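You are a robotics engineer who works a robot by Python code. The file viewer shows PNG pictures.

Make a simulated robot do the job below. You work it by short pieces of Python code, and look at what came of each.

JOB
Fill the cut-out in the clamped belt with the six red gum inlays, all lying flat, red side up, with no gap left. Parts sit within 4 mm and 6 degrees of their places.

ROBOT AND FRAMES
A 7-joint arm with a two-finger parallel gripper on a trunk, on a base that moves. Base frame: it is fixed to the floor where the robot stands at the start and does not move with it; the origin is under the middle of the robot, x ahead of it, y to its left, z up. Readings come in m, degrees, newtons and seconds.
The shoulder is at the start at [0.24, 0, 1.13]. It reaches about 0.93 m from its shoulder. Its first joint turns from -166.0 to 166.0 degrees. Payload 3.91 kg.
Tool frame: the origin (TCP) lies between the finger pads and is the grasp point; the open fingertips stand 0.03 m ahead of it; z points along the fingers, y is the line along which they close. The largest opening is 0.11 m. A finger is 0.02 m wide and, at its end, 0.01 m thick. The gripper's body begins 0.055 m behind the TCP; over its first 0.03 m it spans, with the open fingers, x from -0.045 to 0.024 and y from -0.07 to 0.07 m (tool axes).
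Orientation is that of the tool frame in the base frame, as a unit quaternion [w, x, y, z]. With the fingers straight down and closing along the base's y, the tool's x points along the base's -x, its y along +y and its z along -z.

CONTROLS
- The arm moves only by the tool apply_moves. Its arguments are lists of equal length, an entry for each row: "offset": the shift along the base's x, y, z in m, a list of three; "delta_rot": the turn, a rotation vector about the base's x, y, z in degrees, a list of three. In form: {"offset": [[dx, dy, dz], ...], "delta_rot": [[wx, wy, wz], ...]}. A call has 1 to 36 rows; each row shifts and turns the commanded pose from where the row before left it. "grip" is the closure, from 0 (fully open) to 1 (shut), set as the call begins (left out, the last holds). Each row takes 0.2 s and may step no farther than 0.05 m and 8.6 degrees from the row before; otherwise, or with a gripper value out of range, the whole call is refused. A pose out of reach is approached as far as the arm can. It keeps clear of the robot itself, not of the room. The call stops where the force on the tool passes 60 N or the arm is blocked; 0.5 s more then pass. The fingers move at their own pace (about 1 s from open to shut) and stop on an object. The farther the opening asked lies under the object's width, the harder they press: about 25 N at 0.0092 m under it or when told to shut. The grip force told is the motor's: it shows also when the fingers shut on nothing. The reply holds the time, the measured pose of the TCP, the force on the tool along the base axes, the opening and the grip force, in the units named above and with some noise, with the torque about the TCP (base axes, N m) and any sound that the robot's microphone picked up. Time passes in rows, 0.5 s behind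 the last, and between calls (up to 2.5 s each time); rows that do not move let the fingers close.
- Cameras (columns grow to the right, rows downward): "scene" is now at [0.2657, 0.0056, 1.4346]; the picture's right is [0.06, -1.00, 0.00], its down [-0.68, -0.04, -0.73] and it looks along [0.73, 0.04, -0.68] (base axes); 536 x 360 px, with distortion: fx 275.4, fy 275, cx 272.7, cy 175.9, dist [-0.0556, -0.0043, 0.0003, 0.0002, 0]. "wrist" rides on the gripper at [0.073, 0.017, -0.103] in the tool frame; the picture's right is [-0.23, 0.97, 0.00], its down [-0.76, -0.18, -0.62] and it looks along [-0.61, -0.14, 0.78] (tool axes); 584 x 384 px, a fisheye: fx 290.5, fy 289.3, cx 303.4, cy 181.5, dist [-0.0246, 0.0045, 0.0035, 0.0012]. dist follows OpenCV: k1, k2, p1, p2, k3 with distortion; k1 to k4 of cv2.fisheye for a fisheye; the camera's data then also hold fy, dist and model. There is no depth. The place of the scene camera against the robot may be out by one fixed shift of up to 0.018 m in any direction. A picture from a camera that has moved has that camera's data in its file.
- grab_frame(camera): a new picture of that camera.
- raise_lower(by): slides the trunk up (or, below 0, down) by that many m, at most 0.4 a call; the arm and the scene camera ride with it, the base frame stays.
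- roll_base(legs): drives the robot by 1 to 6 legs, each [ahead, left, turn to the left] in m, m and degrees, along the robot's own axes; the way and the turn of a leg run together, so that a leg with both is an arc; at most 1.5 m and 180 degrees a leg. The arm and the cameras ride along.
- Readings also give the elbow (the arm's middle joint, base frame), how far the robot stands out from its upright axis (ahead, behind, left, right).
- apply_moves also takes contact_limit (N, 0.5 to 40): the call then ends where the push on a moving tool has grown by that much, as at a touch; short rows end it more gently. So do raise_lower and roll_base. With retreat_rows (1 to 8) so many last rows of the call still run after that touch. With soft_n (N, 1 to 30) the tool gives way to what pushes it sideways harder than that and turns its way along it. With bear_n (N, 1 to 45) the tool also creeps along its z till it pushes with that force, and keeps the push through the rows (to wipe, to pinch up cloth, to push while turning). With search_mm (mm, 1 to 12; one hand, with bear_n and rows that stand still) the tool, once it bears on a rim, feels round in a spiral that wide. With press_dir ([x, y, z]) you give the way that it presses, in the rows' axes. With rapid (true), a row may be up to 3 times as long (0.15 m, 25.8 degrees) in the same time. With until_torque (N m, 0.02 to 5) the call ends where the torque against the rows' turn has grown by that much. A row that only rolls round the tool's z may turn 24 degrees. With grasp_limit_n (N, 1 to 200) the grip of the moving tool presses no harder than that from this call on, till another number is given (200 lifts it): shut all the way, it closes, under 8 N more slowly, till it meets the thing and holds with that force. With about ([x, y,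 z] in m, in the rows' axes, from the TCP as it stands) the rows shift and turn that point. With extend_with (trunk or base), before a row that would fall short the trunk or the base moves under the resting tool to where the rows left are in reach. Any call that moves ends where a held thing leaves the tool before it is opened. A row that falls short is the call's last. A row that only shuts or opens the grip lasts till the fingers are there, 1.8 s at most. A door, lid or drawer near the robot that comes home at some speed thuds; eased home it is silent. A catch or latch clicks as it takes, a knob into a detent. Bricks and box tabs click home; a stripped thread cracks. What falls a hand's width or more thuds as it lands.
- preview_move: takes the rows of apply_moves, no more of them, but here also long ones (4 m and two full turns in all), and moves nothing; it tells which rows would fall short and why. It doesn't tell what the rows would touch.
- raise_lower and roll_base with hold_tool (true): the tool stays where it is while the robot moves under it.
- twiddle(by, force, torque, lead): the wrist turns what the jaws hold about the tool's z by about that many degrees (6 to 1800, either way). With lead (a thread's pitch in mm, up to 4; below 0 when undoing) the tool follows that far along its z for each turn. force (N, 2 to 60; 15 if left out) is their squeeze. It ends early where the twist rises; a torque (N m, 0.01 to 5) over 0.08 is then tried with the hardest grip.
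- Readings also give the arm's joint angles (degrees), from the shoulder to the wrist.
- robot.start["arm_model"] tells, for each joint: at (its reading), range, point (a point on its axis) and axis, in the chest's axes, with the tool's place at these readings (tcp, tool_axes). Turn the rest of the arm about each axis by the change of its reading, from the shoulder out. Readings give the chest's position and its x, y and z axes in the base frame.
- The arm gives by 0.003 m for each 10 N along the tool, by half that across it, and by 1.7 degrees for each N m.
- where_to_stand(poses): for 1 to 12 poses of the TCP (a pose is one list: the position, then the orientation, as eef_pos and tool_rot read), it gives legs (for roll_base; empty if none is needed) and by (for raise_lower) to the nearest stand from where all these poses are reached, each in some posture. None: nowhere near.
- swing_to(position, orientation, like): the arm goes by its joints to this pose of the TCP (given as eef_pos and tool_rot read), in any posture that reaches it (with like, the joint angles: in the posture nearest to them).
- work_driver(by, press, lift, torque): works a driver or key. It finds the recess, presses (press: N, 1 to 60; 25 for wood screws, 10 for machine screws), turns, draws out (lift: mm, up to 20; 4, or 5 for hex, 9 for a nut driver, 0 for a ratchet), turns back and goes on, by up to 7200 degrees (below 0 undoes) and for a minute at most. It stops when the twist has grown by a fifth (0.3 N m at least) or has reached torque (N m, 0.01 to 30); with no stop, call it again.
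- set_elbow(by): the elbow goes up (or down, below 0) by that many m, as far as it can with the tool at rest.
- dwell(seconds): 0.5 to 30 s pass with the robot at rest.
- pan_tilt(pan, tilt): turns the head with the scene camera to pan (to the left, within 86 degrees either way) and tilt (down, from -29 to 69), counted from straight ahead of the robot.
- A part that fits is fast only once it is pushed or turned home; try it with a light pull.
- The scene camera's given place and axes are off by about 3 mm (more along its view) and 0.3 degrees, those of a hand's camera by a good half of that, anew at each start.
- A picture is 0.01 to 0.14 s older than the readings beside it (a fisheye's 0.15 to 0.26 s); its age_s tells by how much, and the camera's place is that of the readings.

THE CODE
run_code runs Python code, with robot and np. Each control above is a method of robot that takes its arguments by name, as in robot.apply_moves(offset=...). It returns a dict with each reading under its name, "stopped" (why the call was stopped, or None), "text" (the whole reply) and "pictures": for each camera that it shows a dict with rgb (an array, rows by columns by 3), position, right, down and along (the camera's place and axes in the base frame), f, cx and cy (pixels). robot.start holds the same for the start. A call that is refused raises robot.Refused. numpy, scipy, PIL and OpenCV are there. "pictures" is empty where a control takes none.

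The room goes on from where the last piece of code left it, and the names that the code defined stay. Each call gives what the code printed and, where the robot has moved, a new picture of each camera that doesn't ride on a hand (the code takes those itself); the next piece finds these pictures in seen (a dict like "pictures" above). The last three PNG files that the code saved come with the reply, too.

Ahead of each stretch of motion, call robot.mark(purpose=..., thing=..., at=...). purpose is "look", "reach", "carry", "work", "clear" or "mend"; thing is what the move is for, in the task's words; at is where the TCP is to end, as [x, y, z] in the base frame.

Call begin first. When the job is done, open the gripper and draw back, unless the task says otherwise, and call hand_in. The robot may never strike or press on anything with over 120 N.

Request:
begin()

```text
The code runs in /workdir/runs/start0.
t: 0.0
eef_pos: [0.3606, -0.2813, 1.2038]
tool_rot: [0.0, -0.001, 1.0, -0.001]
force: [-0.5, -0.1, 0.0]
wrist_torque: [0.0, 0.02, 0.01]
gripper_width: 0.11
grip_force: 0.0
joint angles: [-2.8, 111.9, 52.7, 121.5, 50.4, 106.5, 47.8]
elbow: [0.5669, -0.0125, 1.2843]
trunk travel left (down, up): [-0.645, 0.037]
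robot x, y, heading: [-0.0007, -0.0033, 0.1]
stands out: [0.644, 0.34, 0.34, 0.351]
chest position: [0.14, -0.0002, 1.1311]
chest axes: [[1.0, 0.0, 0.0], [0.0, 1.0, 0.0], [0.0, 0.0, 1.0]]
head pan, tilt: [3.4, 43.2]
at 0 s; pictures: scene
```

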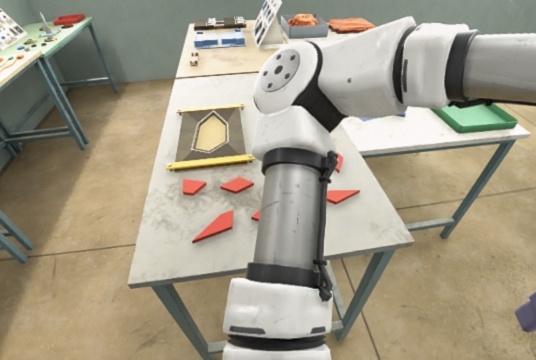

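```python
import numpy as np, cv2
from PIL import Image
s=robot.start
print({k:v for k,v in s.items() if k not in('pictures','text')})
for k,p in s['pictures'].items(): print(k,{a:b for a,b in p.items() if a!='rgb'})
w=robot.grab_frame(camera='wrist')
print(w['text'])
p=w['pictures']['wrist']; print({a:b for a,b in p.items() if a!='rgb'})
Image.fromarray(p['rgb']).resize((1168,768),Image.LANCZOS).save('w0.png')
Image.fromarray(s['pictures']['scene']['rgb']).resize((1608,1080),Image.LANCZOS).save('s0.png')
```

```text
{'stopped': None, 't': 0.0, 'eef_pos': [0.3606, -0.2813, 1.2038], 'tool_rot': [0.0, -0.001, 1.0, -0.001], 'force': [-0.5, -0.1, 0.0], 'wrist_torque': [0.0, 0.02, 0.01], 'gripper_width': 0.11, 'grip_force': 0.0, 'joint angles': [-2.8, 111.9, 52.7, 121.5, 50.4, 106.5, 47.8], 'elbow': [0.5669, -0.0125, 1.2843], 'trunk travel left (down, up)': [-0.645, 0.037], 'robot x, y, heading': [-0.0007, -0.0033, 0.1], 'stands out': [0.644, 0.34, 0.34, 0.351], 'chest position': [0.14, -0.0002, 1.1311], 'chest axes': [[1.0, 0.0, 0.0], [0.0, 1.0, 0.0], [0.0, 0.0, 1.0]], 'head pan, tilt': [3.4, 43.2], 'arm_model': {'at': [-2.83, 111.88, 52.72, 121.54, 50.37, 106.5, 47.79], 'range': [[-164.0, 164.0], [-66.0, 124.0], [-147.0, 147.0], [2.0, 147.0], [-164.0, 164.0], [-115.0, 115.0], [-172.0, 172.0]], 'point': [[0.1, 0.0, 0.1], [0.1, 0.0, 0.0], [0.2001, 0.005, 0.0402], [0.4271, -0.0119, 0.154], [0.3774, -0.1073, 0.2083], [0.2199, -0.2813, 0.2778], [0.2199, -0.2813, 0.2078]], 'axis': [[0.0, 0.0, -1.0], [0.0494, -0.9988, 0.0], [0.9269, 0.0459, 0.3726], [0.3261, -0.5903, -0.7384], [-0.6434, -0.7108, 0.2842], [0.7414, -0.671, 0.0001], [-0.0001, -0.0002, -1.0]], 'slides': [False, False, False, False, False, False, False], 'tcp': [0.2199, -0.2814, 0.0728], 'tool_axes': [[-1.0, -0.0011,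 0.0001], [-0.0011, 1.0, -0.0002], [-0.0001, -0.0002, -1.0]]}}
scene {'position': array([0.2657, 0.0056, 1.4346]), 'right': array([ 0.0586, -0.9983,  0.    ]), 'down': array([-0.6829, -0.0401, -0.7294]), 'along': array([ 0.7281,  0.0427, -0.6841]), 'f': 275.4, 'cx': 272.7, 'cy': 175.9, 'fy': 275.0, 'dist': array([-0.0556, -0.0043,  0.0003,  0.0002,  0.    ]), 'model': 'radial', 'age_s': 0.095}
wrist {'position': array([ 0.2887, -0.2629,  1.3068]), 'right': array([2.259e-01, 9.742e-01, 6.000e-04]), 'down': array([ 0.7626, -0.1772,  0.6223]), 'along': array([ 0.6063, -0.14  , -0.7829]), 'f': 290.5, 'cx': 303.4, 'cy': 181.5, 'fy': 289.3, 'dist': array([-0.0246,  0.0045,  0.0035,  0.0012]), 'model': 'fisheye', 'age_s': 0.199}
taken
{'position': array([ 0.2887, -0.2629,  1.3068]), 'right': array([2.259e-01, 9.742e-01, 6.000e-04]), 'down': array([ 0.7626, -0.1772,  0.6223]), 'along': array([ 0.6063, -0.14  , -0.7829]), 'f': 290.5, 'cx': 303.4, 'cy': 181.5, 'fy': 289.3, 'dist': array([-0.0246,  0.0045,  0.0035,  0.0012]), 'model': 'fisheye', 'age_s': 0.199}
at 0 s; pictures: w0.png, s0.png
```

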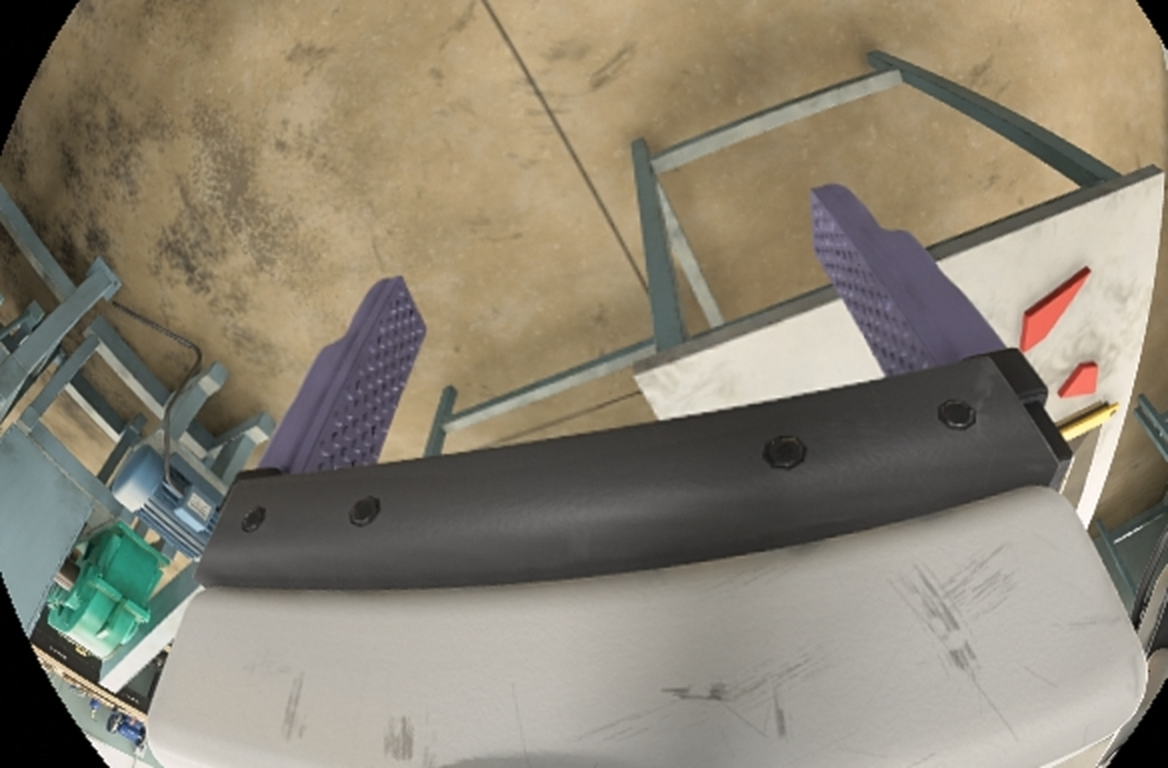

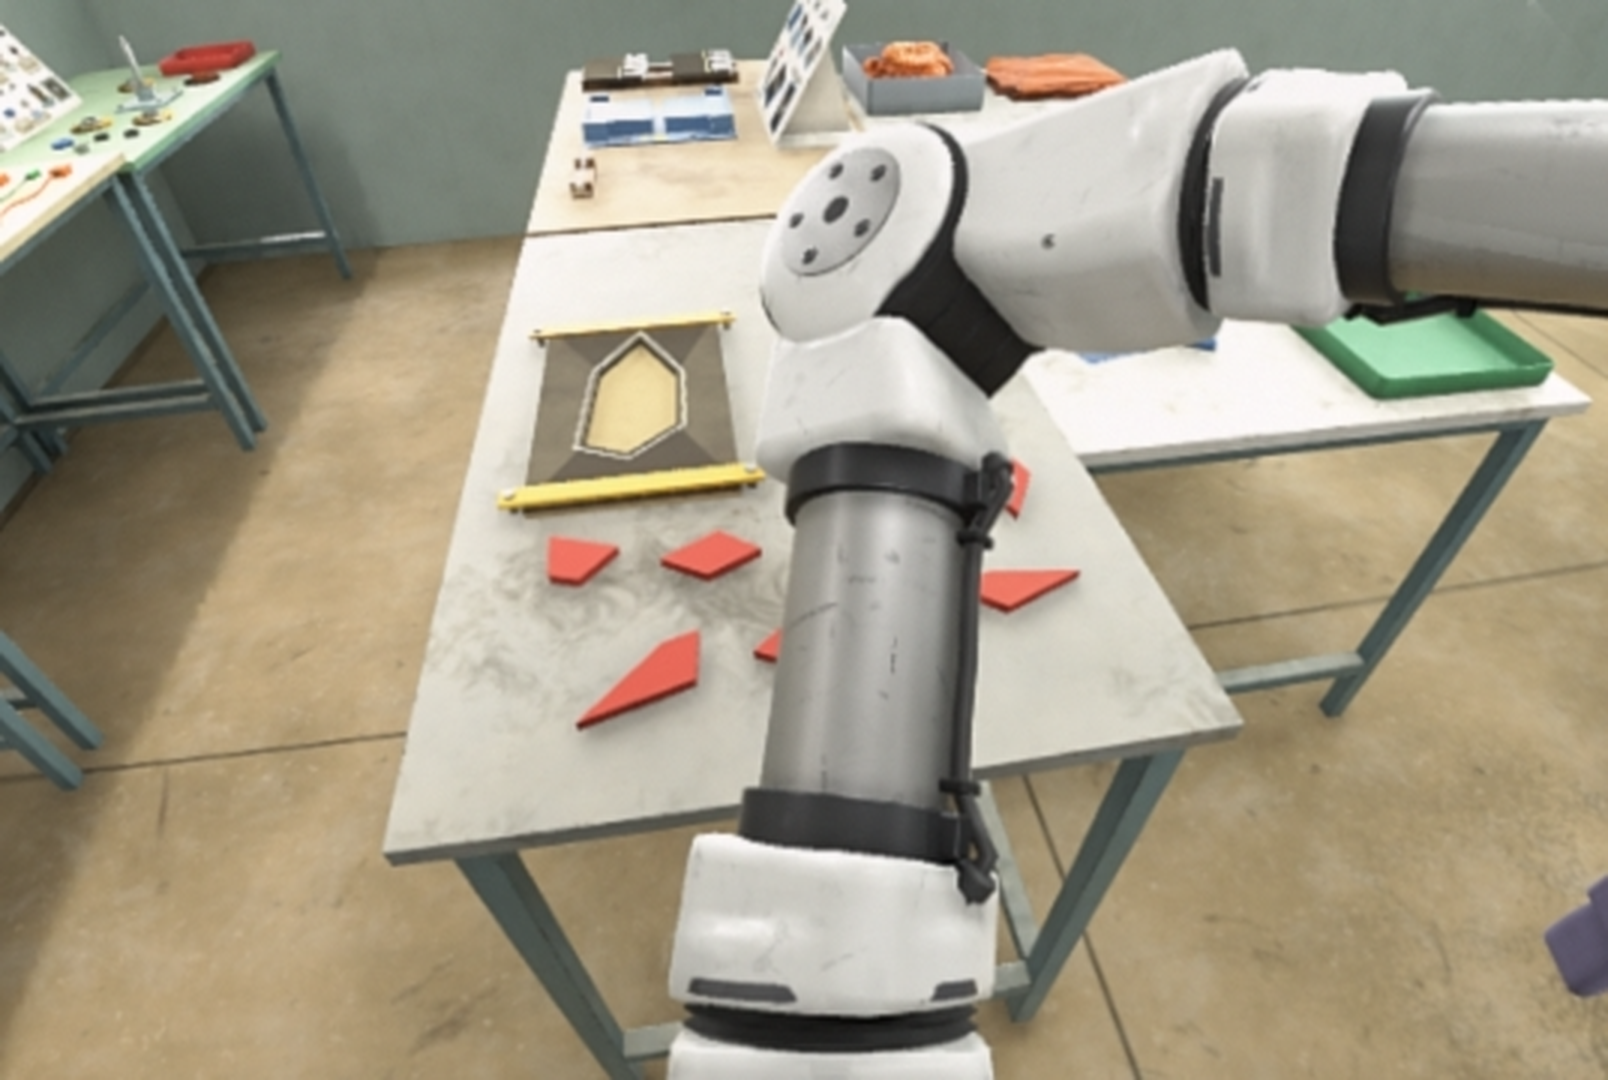

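```python
from scipy.spatial.transform import Rotation as Rot
def KD(p):
    return np.array([[p['f'],0,p['cx']],[0,p['fy'],p['cy']],[0,0,1.]]),np.array(p['dist'],float)
def Rc(p):
    M=np.array([p['right'],p['down'],p['along']],float).T
    u,_,vt=np.linalg.svd(M); return u@vt
def rays(p,uv):
    K,D=KD(p); uv=np.array(uv,float).reshape(-1,1,2)
    if p['model']=='fisheye': n=cv2.fisheye.undistortPoints(uv,K,D)
    else: n=cv2.undistortPointsIter(uv,K,D,None,None,(cv2.TERM_CRITERIA_COUNT|cv2.TERM_CRITERIA_EPS,50,1e-9))
    n=n.reshape(-1,2); d=np.c_[n,np.ones(len(n))]@Rc(p).T
    return d/np.linalg.norm(d,axis=1)[:,None]
def onz(p,uv,z):
    d=rays(p,uv); o=np.array(p['position']); t=(z-o[2])/d[:,2]; return o+d*t[:,None]
def proj(p,P):
    P=np.array(P,float).reshape(-1,3); c=(P-np.array(p['position']))@Rc(p); K,D=KD(p)
    if p['model']=='fisheye':
        r=np.hypot(c[:,0],c[:,1]); th=np.arctan2(r,c[:,2]); td=th*(1+D[0]*th**2+D[1]*th**4+D[2]*th**6+D[3]*th**8)
        s=td/np.maximum(r,1e-12); return np.c_[K[0,0]*c[:,0]*s+K[0,2],K[1,1]*c[:,1]*s+K[1,2]]
    x=c[:,0]/c[:,2]; y=c[:,1]/c[:,2]; r2=x*x+y*y; k=1+D[0]*r2+D[1]*r2**2+D[4]*r2**3
    xd=x*k+2*D[2]*x*y+D[3]*(r2+2*x*x); yd=y*k+D[2]*(r2+2*y*y)+2*D[3]*x*y
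    return np.c_[K[0,0]*xd+K[0,2],K[1,1]*yd+K[1,2]]
def tri(obs):
    A=np.zeros((3,3));b=np.zeros(3)
    for p,uv in obs:
        d=rays(p,[uv])[0]; M=np.eye(3)-np.outer(d,d); A+=M;b+=M@np.array(p['position'])
    X=np.linalg.solve(A,b); return X,[np.round(proj(p,X)[0]-uv,1) for p,uv in obs]
S0=s['pictures']['scene']; W0=p
f3=lambda u,v:np.array([(u+.5)/3-.5,(v+.5)/3-.5]); f2=lambda u,v:np.array([(u+.5)/2-.5,(v+.5)/2-.5])
print(tri([(S0,f3(385,853)),(W0,f2(1162,174))]))
print(tri([(S0,f3(1242,722)),(W0,f2(635,375))]))
print(tri([(S0,f3(578,724)),(W0,f2(1089,270))]))
print(tri([(S0,f3(698,630)),(W0,f2(1025,352))]))
```

```text
(array([0.5171524 , 0.3448129 , 0.84714321]), [array([-0.2,  0.6]), array([0. , 0.5])])
(array([ 0.66285781, -0.32070899,  0.85638581]), [array([-0.3,  1.4]), array([-0.1,  1.8])])
(array([0.62841423, 0.22384829, 0.86125002]), [array([-0.3,  1.2]), array([0. , 1.3])])
(array([0.72737679, 0.1409153 , 0.86748223]), [array([-0.3,  1.2]), array([-0. ,  1.4])])
at 0 s; pictures: none, as the robot has not moved
```

```python
def top(p,z,x0,x1,y0,y1,res=0.001,grid=0.05):
    xs=np.arange(x1,x0,-res); ys=np.arange(y1,y0,-res)
    X,Y=np.meshgrid(xs,ys,indexing='ij'); P=np.c_[X.ravel(),Y.ravel(),np.full(X.size,z)]
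    uv=proj(p,P).reshape(X.shape+(2,)).astype(np.float32)
    im=cv2.remap(p['rgb'],uv[...,0],uv[...,1],cv2.INTER_CUBIC)
    if grid:
        for x in np.arange(np.ceil(x0/grid)*grid,x1,grid):
            r=int(round((x1-x)/res)); cv2.line(im,(0,r),(8,r),(0,0,255),1); cv2.putText(im,'%.2f'%x,(10,r+4),0,0.4,(0,0,255),1)
        for y in np.arange(np.ceil(y0/grid)*grid,y1,grid):
            c=int(round((y1-y)/res)); cv2.line(im,(c,0),(c,8),(0,0,255),1); cv2.putText(im,'%.2f'%y,(c-14,20),0,0.4,(0,0,255),1)
    return im
Image.fromarray(top(S0,0.86,0.4,1.5,-0.45,0.65)).save('t0.png')
for pose in ([1.08,0.24,0.89,0,0,1,0],[0.7,0.2,0.89,0,0,1,0],[0.95,-0.15,0.89,0,0,1,0]):
    print(robot.where_to_stand(poses=[pose]))
```

```text
{'stopped': None, 'text': 'legs: [[0.225, 0.075, 0.0]]\nby: 0.0', 'legs': [[0.225, 0.075, 0.0]], 'by': 0.0, 'pictures': {}}
{'stopped': None, 'text': 'legs: []\nby: 0.0', 'legs': [], 'by': 0.0, 'pictures': {}}
{'stopped': None, 'text': 'legs: [[0.15, 0.0, 0.0]]\nby: 0.0', 'legs': [[0.15, 0.0, 0.0]], 'by': 0.0, 'pictures': {}}
at 0 s; pictures: scene, t0.png
```

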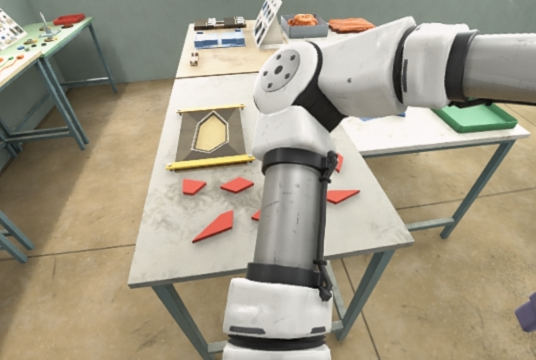

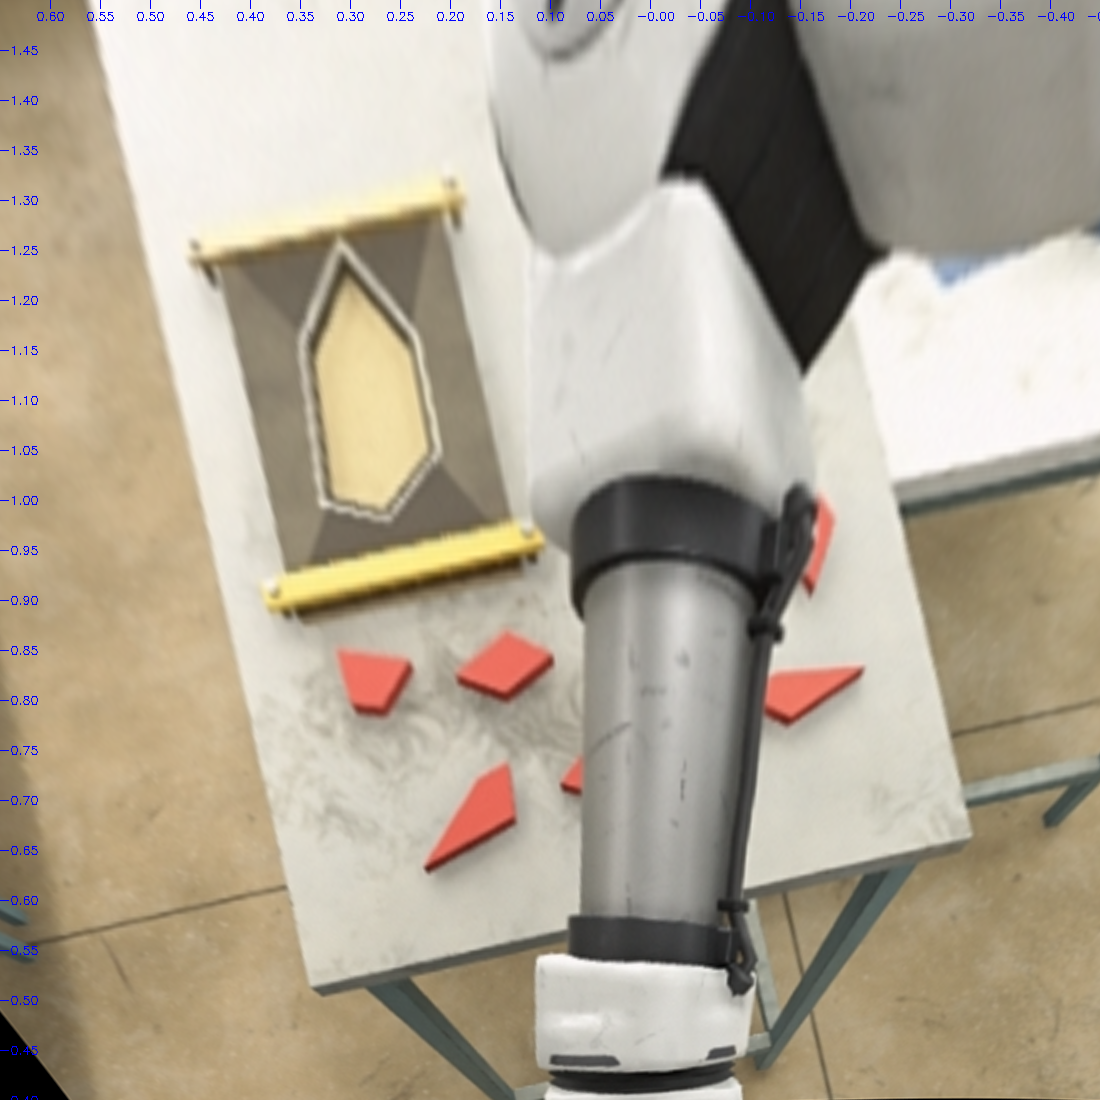

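```python
q=[0,0,1,0]
pcs=[[0.82,0.275],[0.83,0.145],[0.69,0.17],[0.72,0.04],[0.81,-0.14],[0.96,-0.15]]
for far in ([1.12,0.28],[1.15,0.29],[1.18,0.3],[1.21,0.305],[1.25,0.31]):
    r=robot.where_to_stand(poses=[[*a,0.89,*q] for a in pcs+[far,[1.02,0.28]]]); print(far,r['text'])
Image.fromarray(top(S0,0.0,0.2,3.0,-1.2,2.2,res=0.003,grid=0.2)).save('fl.png')
Image.fromarray(top(S0,0.85,0.2,3.0,-1.2,2.2,res=0.003,grid=0.2)).save('fl2.png')
```

```text
[1.12, 0.28] legs: [[0.75, 0.675, 0.0], [0.0, 0.0, -60.0]]
by: -0.3
[1.15, 0.29] legs: [[0.75, 0.675, 0.0], [0.0, 0.0, -60.0]]
by: -0.3
[1.18, 0.3] legs: [[0.75, 0.675, 0.0], [0.0, 0.0, -60.0]]
by: -0.3
[1.21, 0.305] legs: [[0.75, 0.675, 0.0], [0.0, 0.0, -60.0]]
by: -0.3
[1.25, 0.31] legs: [[0.75, 0.675, 0.0], [0.0, 0.0, -60.0]]
by: -0.3
at 0 s; pictures: scene, fl.png, fl2.png
```

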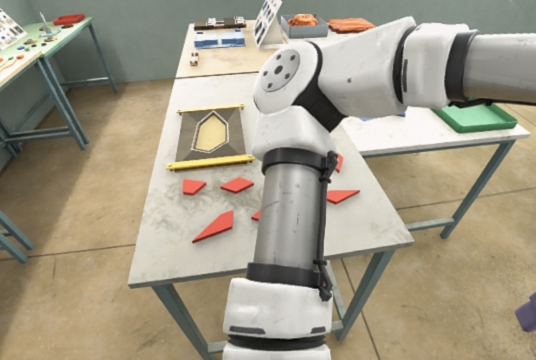

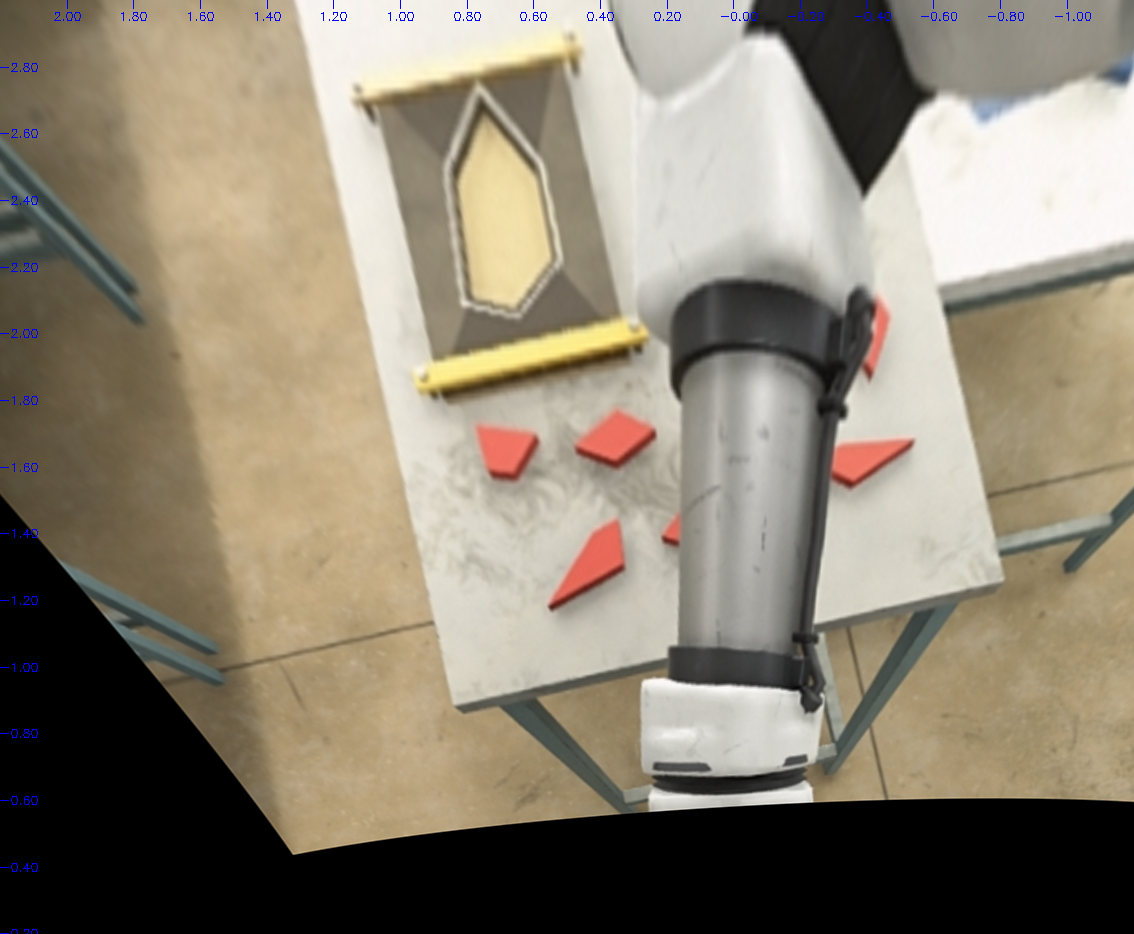

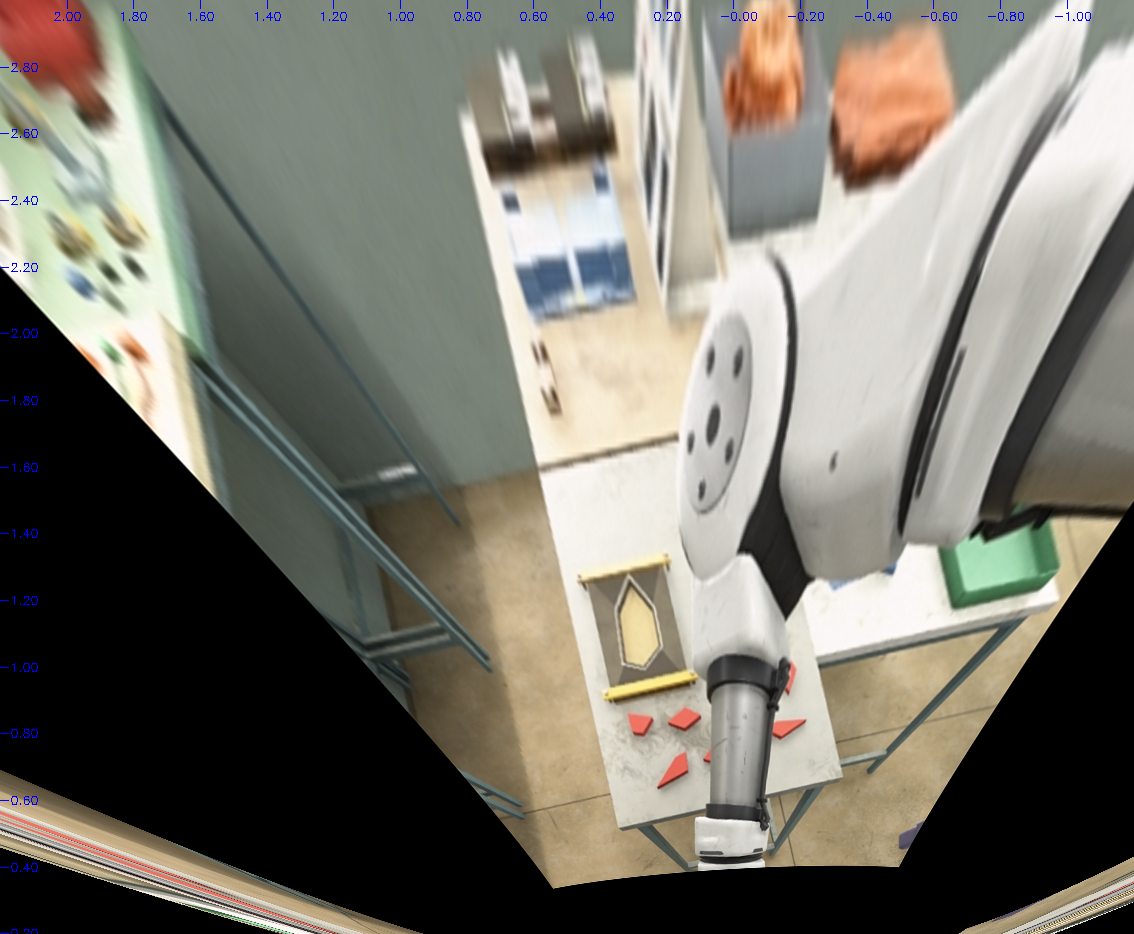

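```python
S0s=[robot.grab_frame(camera='scene')['pictures']['scene'] for i in range(4)]
robot.mark(purpose='look',thing='way to the belt',at=s['eef_pos'])
r=robot.pan_tilt(pan=65,tilt=58); print(r['text'])
S1=robot.grab_frame(camera='scene')['pictures']['scene']
Image.fromarray(S1['rgb']).resize((1608,1080),Image.LANCZOS).save('s1.png')
Image.fromarray(top(S1,0.0,-0.6,2.0,-0.2,2.0,res=0.003,grid=0.2)).save('fl.png')
Image.fromarray(top(S1,0.85,0.3,1.5,-0.2,1.0,res=0.0015,grid=0.1)).save('fl2.png')
```

```text
t: 1.7
eef_pos: [0.3606, -0.2813, 1.2038]
tool_rot: [0.0, -0.001, 1.0, -0.001]
force: [-0.2, -0.8, -0.5]
wrist_torque: [-0.02, -0.02, 0.0]
gripper_width: 0.11
grip_force: 0.1
joint angles: [-2.8, 111.9, 52.7, 121.5, 50.4, 106.5, 47.8]
elbow: [0.5669, -0.0125, 1.2843]
trunk travel left (down, up): [-0.645, 0.037]
robot x, y, heading: [-0.0007, -0.0033, 0.1]
stands out: [0.644, 0.34, 0.34, 0.351]
chest position: [0.14, -0.0002, 1.1311]
chest axes: [[1.0, 0.0, 0.0], [0.0, 1.0, 0.0], [0.0, 0.0, 1.0]]
head pan, tilt: [65.0, 58.1]
at 2 s; pictures: scene, s1.png, fl.png, fl2.png
```

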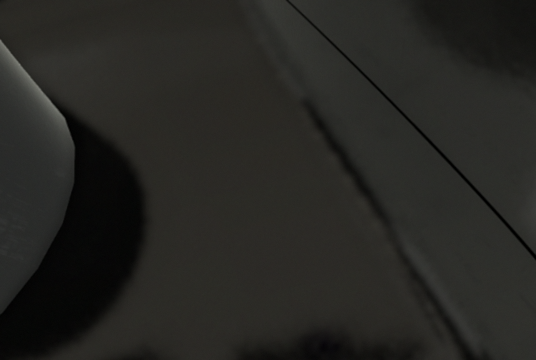

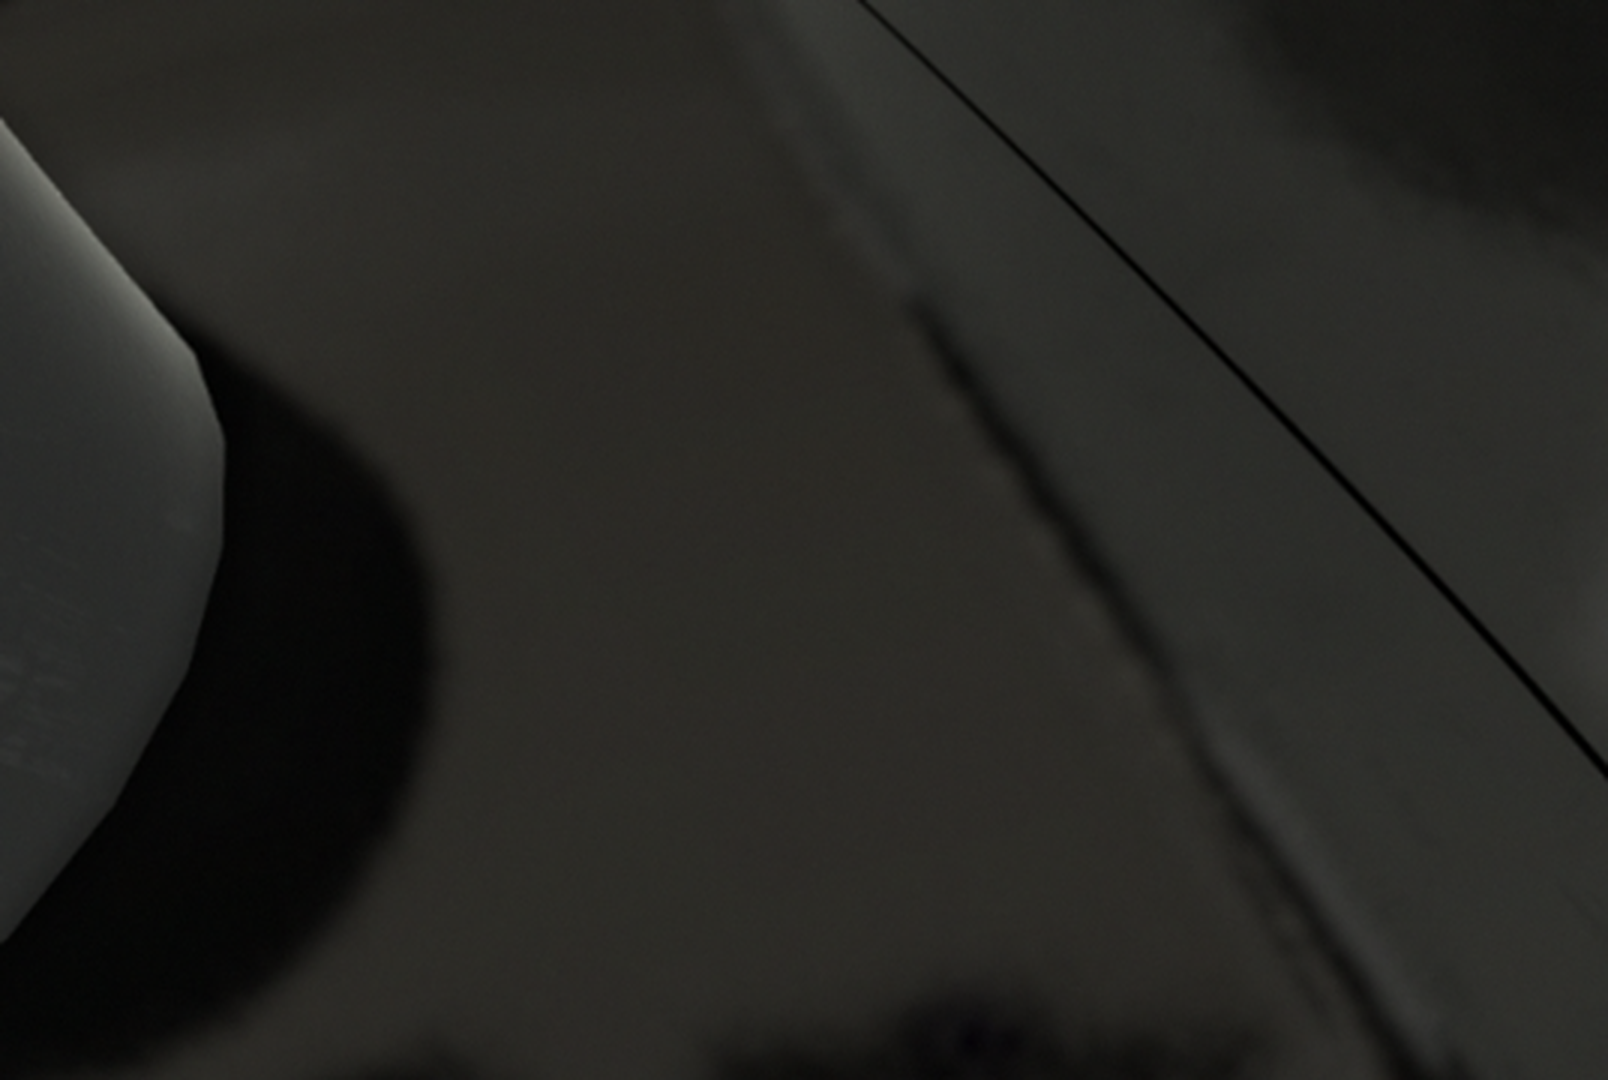

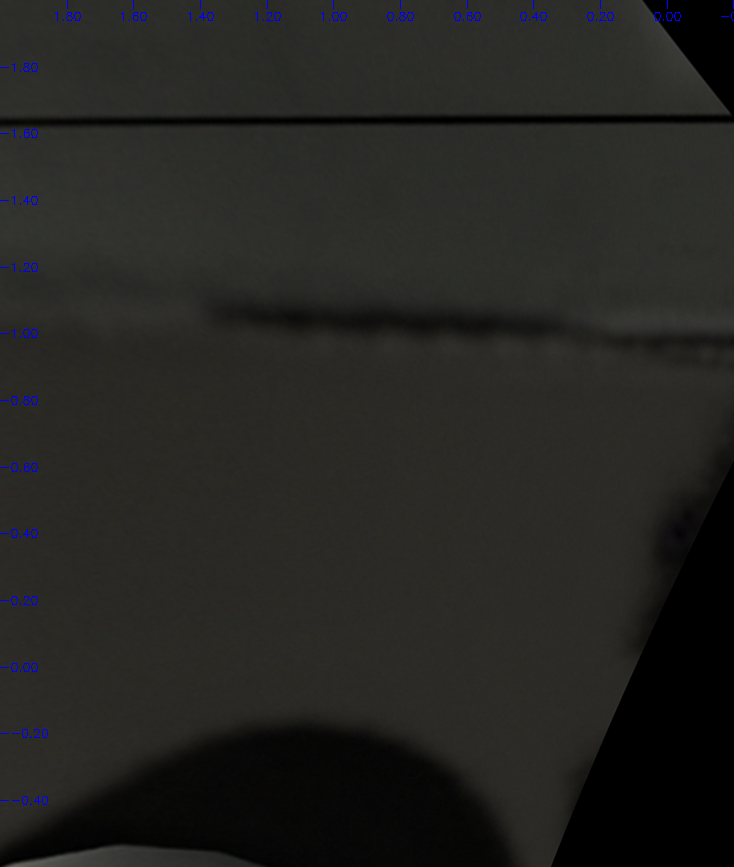

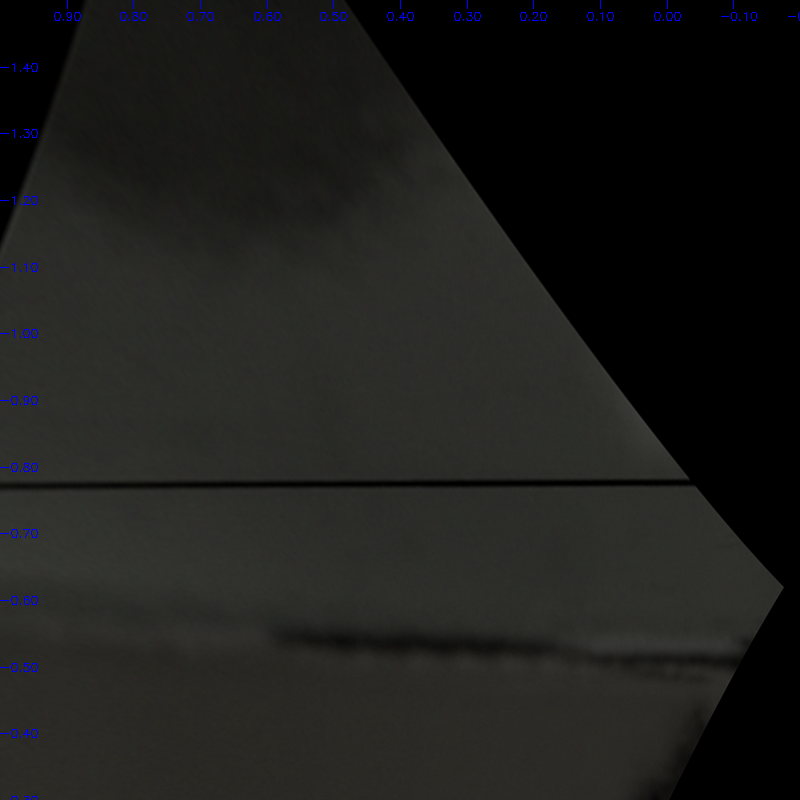

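```python
print({a:b for a,b in S1.items() if a!='rgb'})
```

```text
{'position': array([0.2031, 0.071 , 1.4117]), 'right': array([ 0.9064, -0.4224,  0.    ]), 'down': array([-0.3586, -0.7694, -0.5286]), 'along': array([ 0.2233,  0.4791, -0.8489]), 'f': 275.4, 'cx': 272.7, 'cy': 175.9, 'fy': 275.0, 'dist': array([-0.0556, -0.0043,  0.0003,  0.0002,  0.    ]), 'model': 'radial', 'age_s': 0.109}
at 2 s; pictures: none, as the robot has not moved
```

```python
r=robot.pan_tilt(pan=42,tilt=32)
S1=robot.grab_frame(camera='scene')['pictures']['scene']
print({a:b for a,b in S1.items() if a!='rgb'})
Image.fromarray(S1['rgb']).resize((1072,720),Image.LANCZOS).save('s1.png')
Image.fromarray(top(S1,0.0,-0.6,2.0,-0.2,2.0,res=0.003,grid=0.2)).save('fl.png')
```

```text
{'position': array([0.248 , 0.0701, 1.4543]), 'right': array([ 0.6684, -0.7438,  0.    ]), 'down': array([-0.3934, -0.3535, -0.8487]), 'along': array([ 0.6313,  0.5673, -0.5289]), 'f': 275.4, 'cx': 272.7, 'cy': 175.9, 'fy': 275.0, 'dist': array([-0.0556, -0.0043,  0.0003,  0.0002,  0.    ]), 'model': 'radial', 'age_s': 0.105}
at 3 s; pictures: scene, s1.png, fl.png
```

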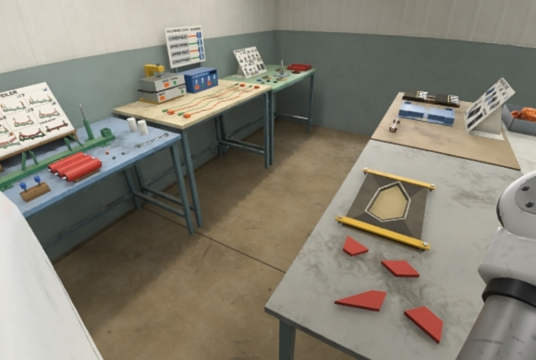

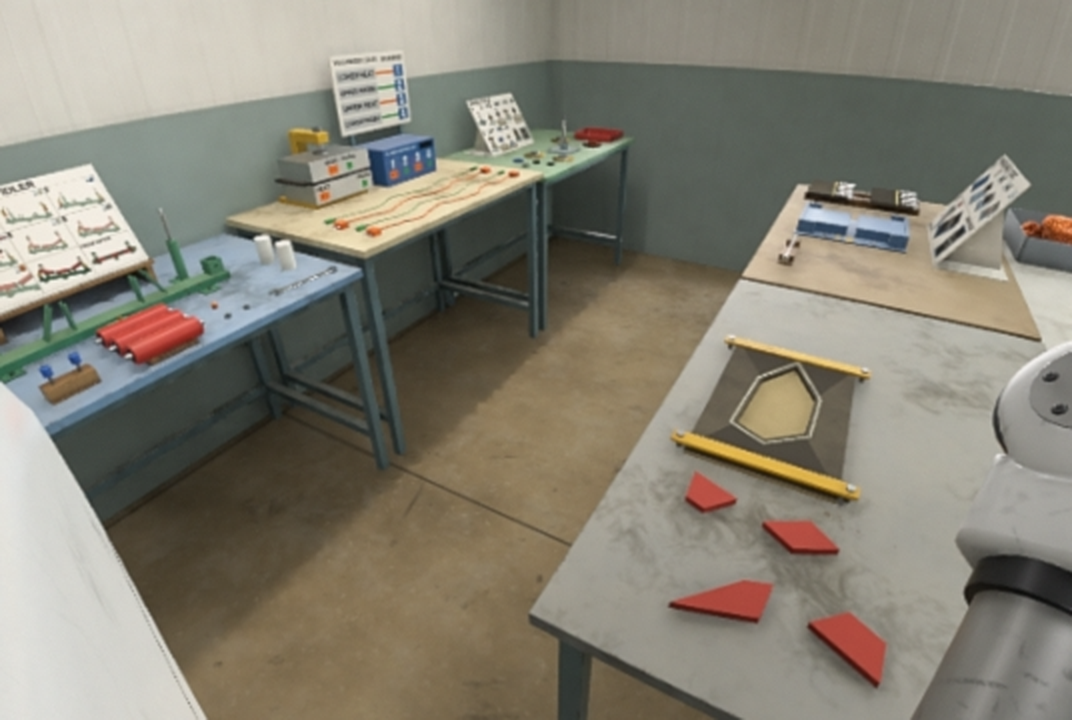

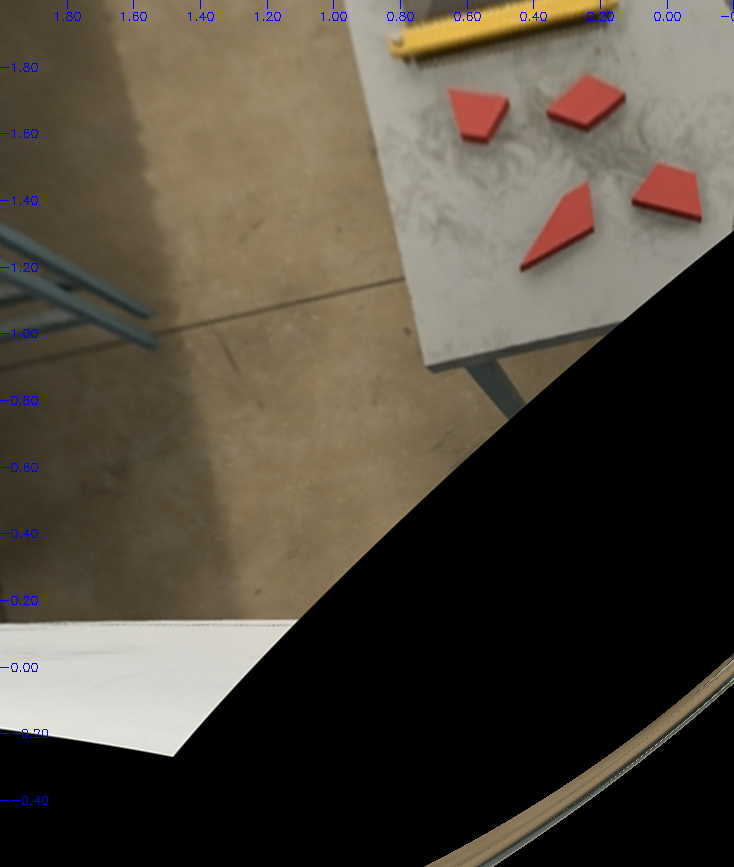

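```python
S1s=[robot.grab_frame(camera='scene')['pictures']['scene'] for i in range(4)]
ta=np.radians(12.8); nn=np.array([np.cos(ta),np.sin(ta)]); tt=np.array([-np.sin(ta),np.cos(ta)])
def R2(a): return np.array([[np.cos(a),-np.sin(a)],[np.sin(a),np.cos(a)]])
th=ta-np.pi/2
P1=0.62*nn+0.72*tt
V=np.array([[np.sin(th),-(1-np.cos(th))],[1-np.cos(th),np.sin(th)]])/th
v=np.linalg.solve(V,P1); print(v,P1)
P2=1.0*nn+0.55*tt
tcp=P2+R2(th)@np.array([0.36,-0.28])
robot.mark(purpose='reach',thing='red gum inlays',at=[float(tcp[0]),float(tcp[1]),1.204])
r=robot.roll_base(legs=[[float(v[0]),float(v[1]),float(np.degrees(th))],[0.17,0.38,0]]); print(r['text'],P2)
r=robot.pan_tilt(pan=0,tilt=50)
S2=robot.grab_frame(camera='scene')['pictures']['scene']; W2=robot.grab_frame(camera='wrist')['pictures']['wrist']
Image.fromarray(S2['rgb']).resize((1072,720),Image.LANCZOS).save('s1.png')
Image.fromarray(W2['rgb']).resize((1168,768),Image.LANCZOS).save('w0.png')
```

```text
[-0.18993436  1.00829588] [0.44507768 0.8394676 ]
t: 14.8
eef_pos: [0.6808, 0.3918, 1.2031]
tool_rot: [0.0, 0.602, 0.799, 0.0]
force: [-0.2, 0.4, 0.1]
wrist_torque: [0.0, 0.04, -0.03]
gripper_width: 0.11
grip_force: 0.1
joint angles: [-2.8, 111.9, 52.7, 121.5, 50.4, 106.5, 47.8]
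elbow: [0.9964, 0.2656, 1.2829]
trunk travel left (down, up): [-0.645, 0.037]
robot x, y, heading: [0.8526, 0.8169, -73.9]
stands out: [0.644, 0.34, 0.34, 0.351]
chest position: [0.8911, 0.6805, 1.1302]
chest axes: [[0.276, -0.9611, -0.0001], [0.9611, 0.276, -0.0002], [0.0002, 0.0, 1.0]]
head pan, tilt: [41.9, 31.9]
cut short: leg 1 [0.85329768 0.75788064]
at 16 s; pictures: scene, s1.png, w0.png
```

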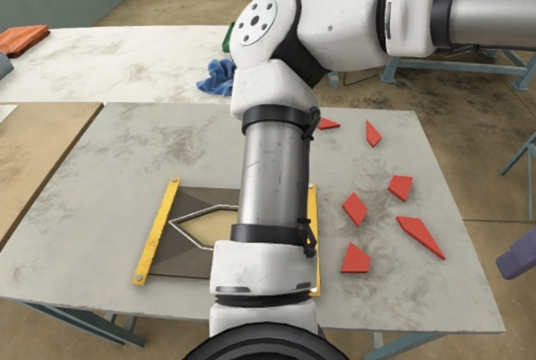

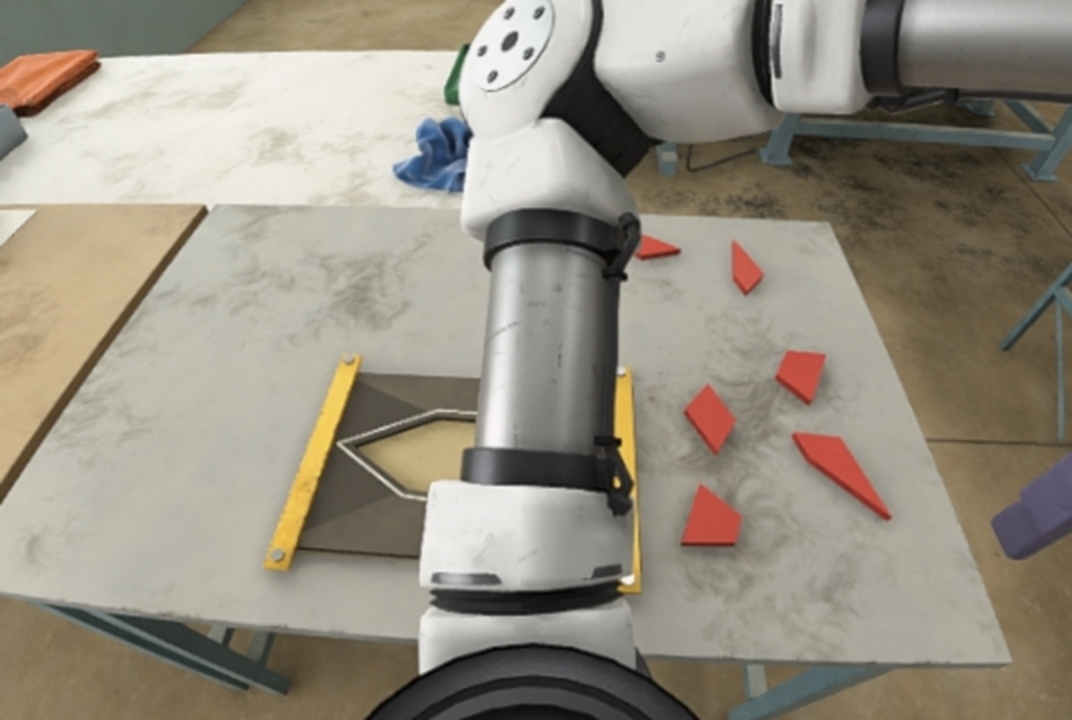

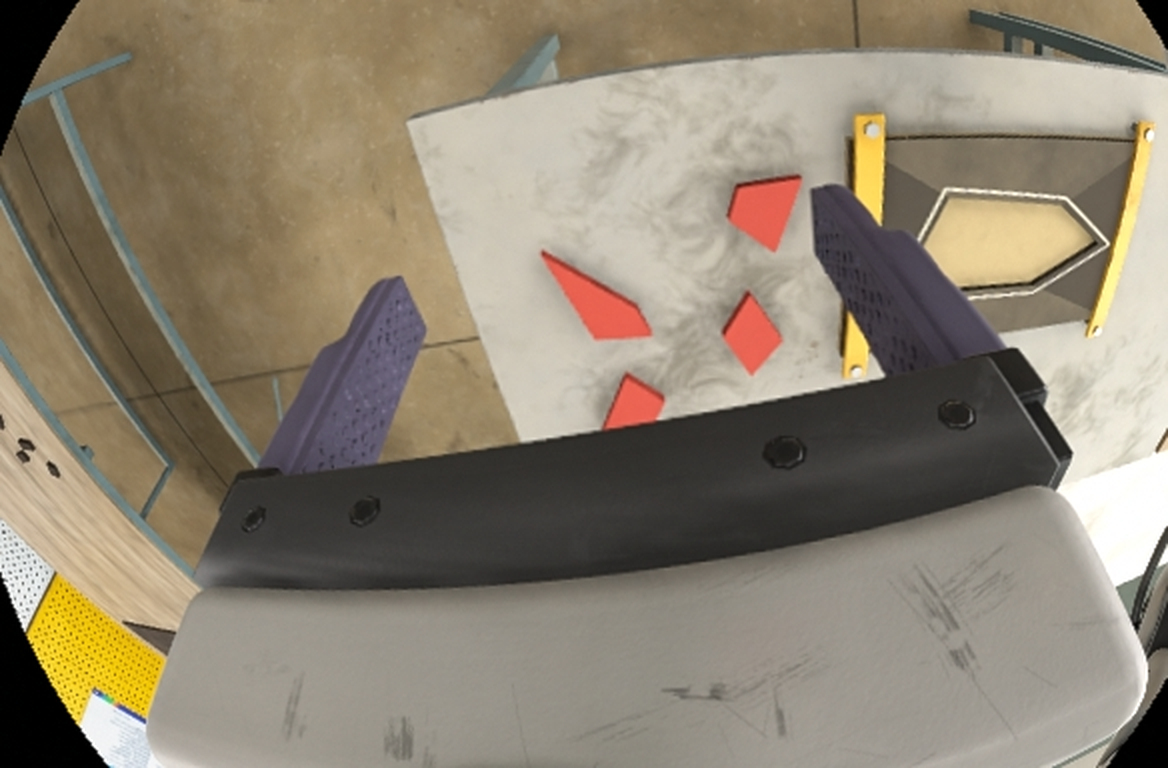

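```python
def grab(cam,n=6):
    ps=[robot.grab_frame(camera=cam)['pictures'][cam] for i in range(n)]
    return avg(ps)
def avg(ps):
    p=dict(ps[-1]); p['f32']=np.mean([q['rgb'].astype(np.float32) for q in ps],0); p['rgb']=np.clip(p['f32']+.5,0,255).astype(np.uint8)
    p['spread']=np.std([q['position'] for q in ps],0); p['noise']=np.std([q['rgb'].astype(np.float32) for q in ps],0).mean()
    return p
S2=grab('scene');W2=grab('wrist');S0=avg(S0s);S1=avg(S1s)
print(S2['spread'],S2['noise'],W2['spread'],W2['noise'])
ims=[top(p,0.86,0.55,1.35,-0.3,0.5,res=0.001) for p in (S0,S1,S2,W2)]
Image.fromarray(np.vstack([np.hstack(ims[:2]),np.hstack(ims[2:])])).save('t0.png')
```

```text
[1.11022302e-16 1.11022302e-16 0.00000000e+00] 0.6631738 [1.11022302e-16 5.55111512e-17 0.00000000e+00] 3.562104
at 16 s; pictures: t0.png
```

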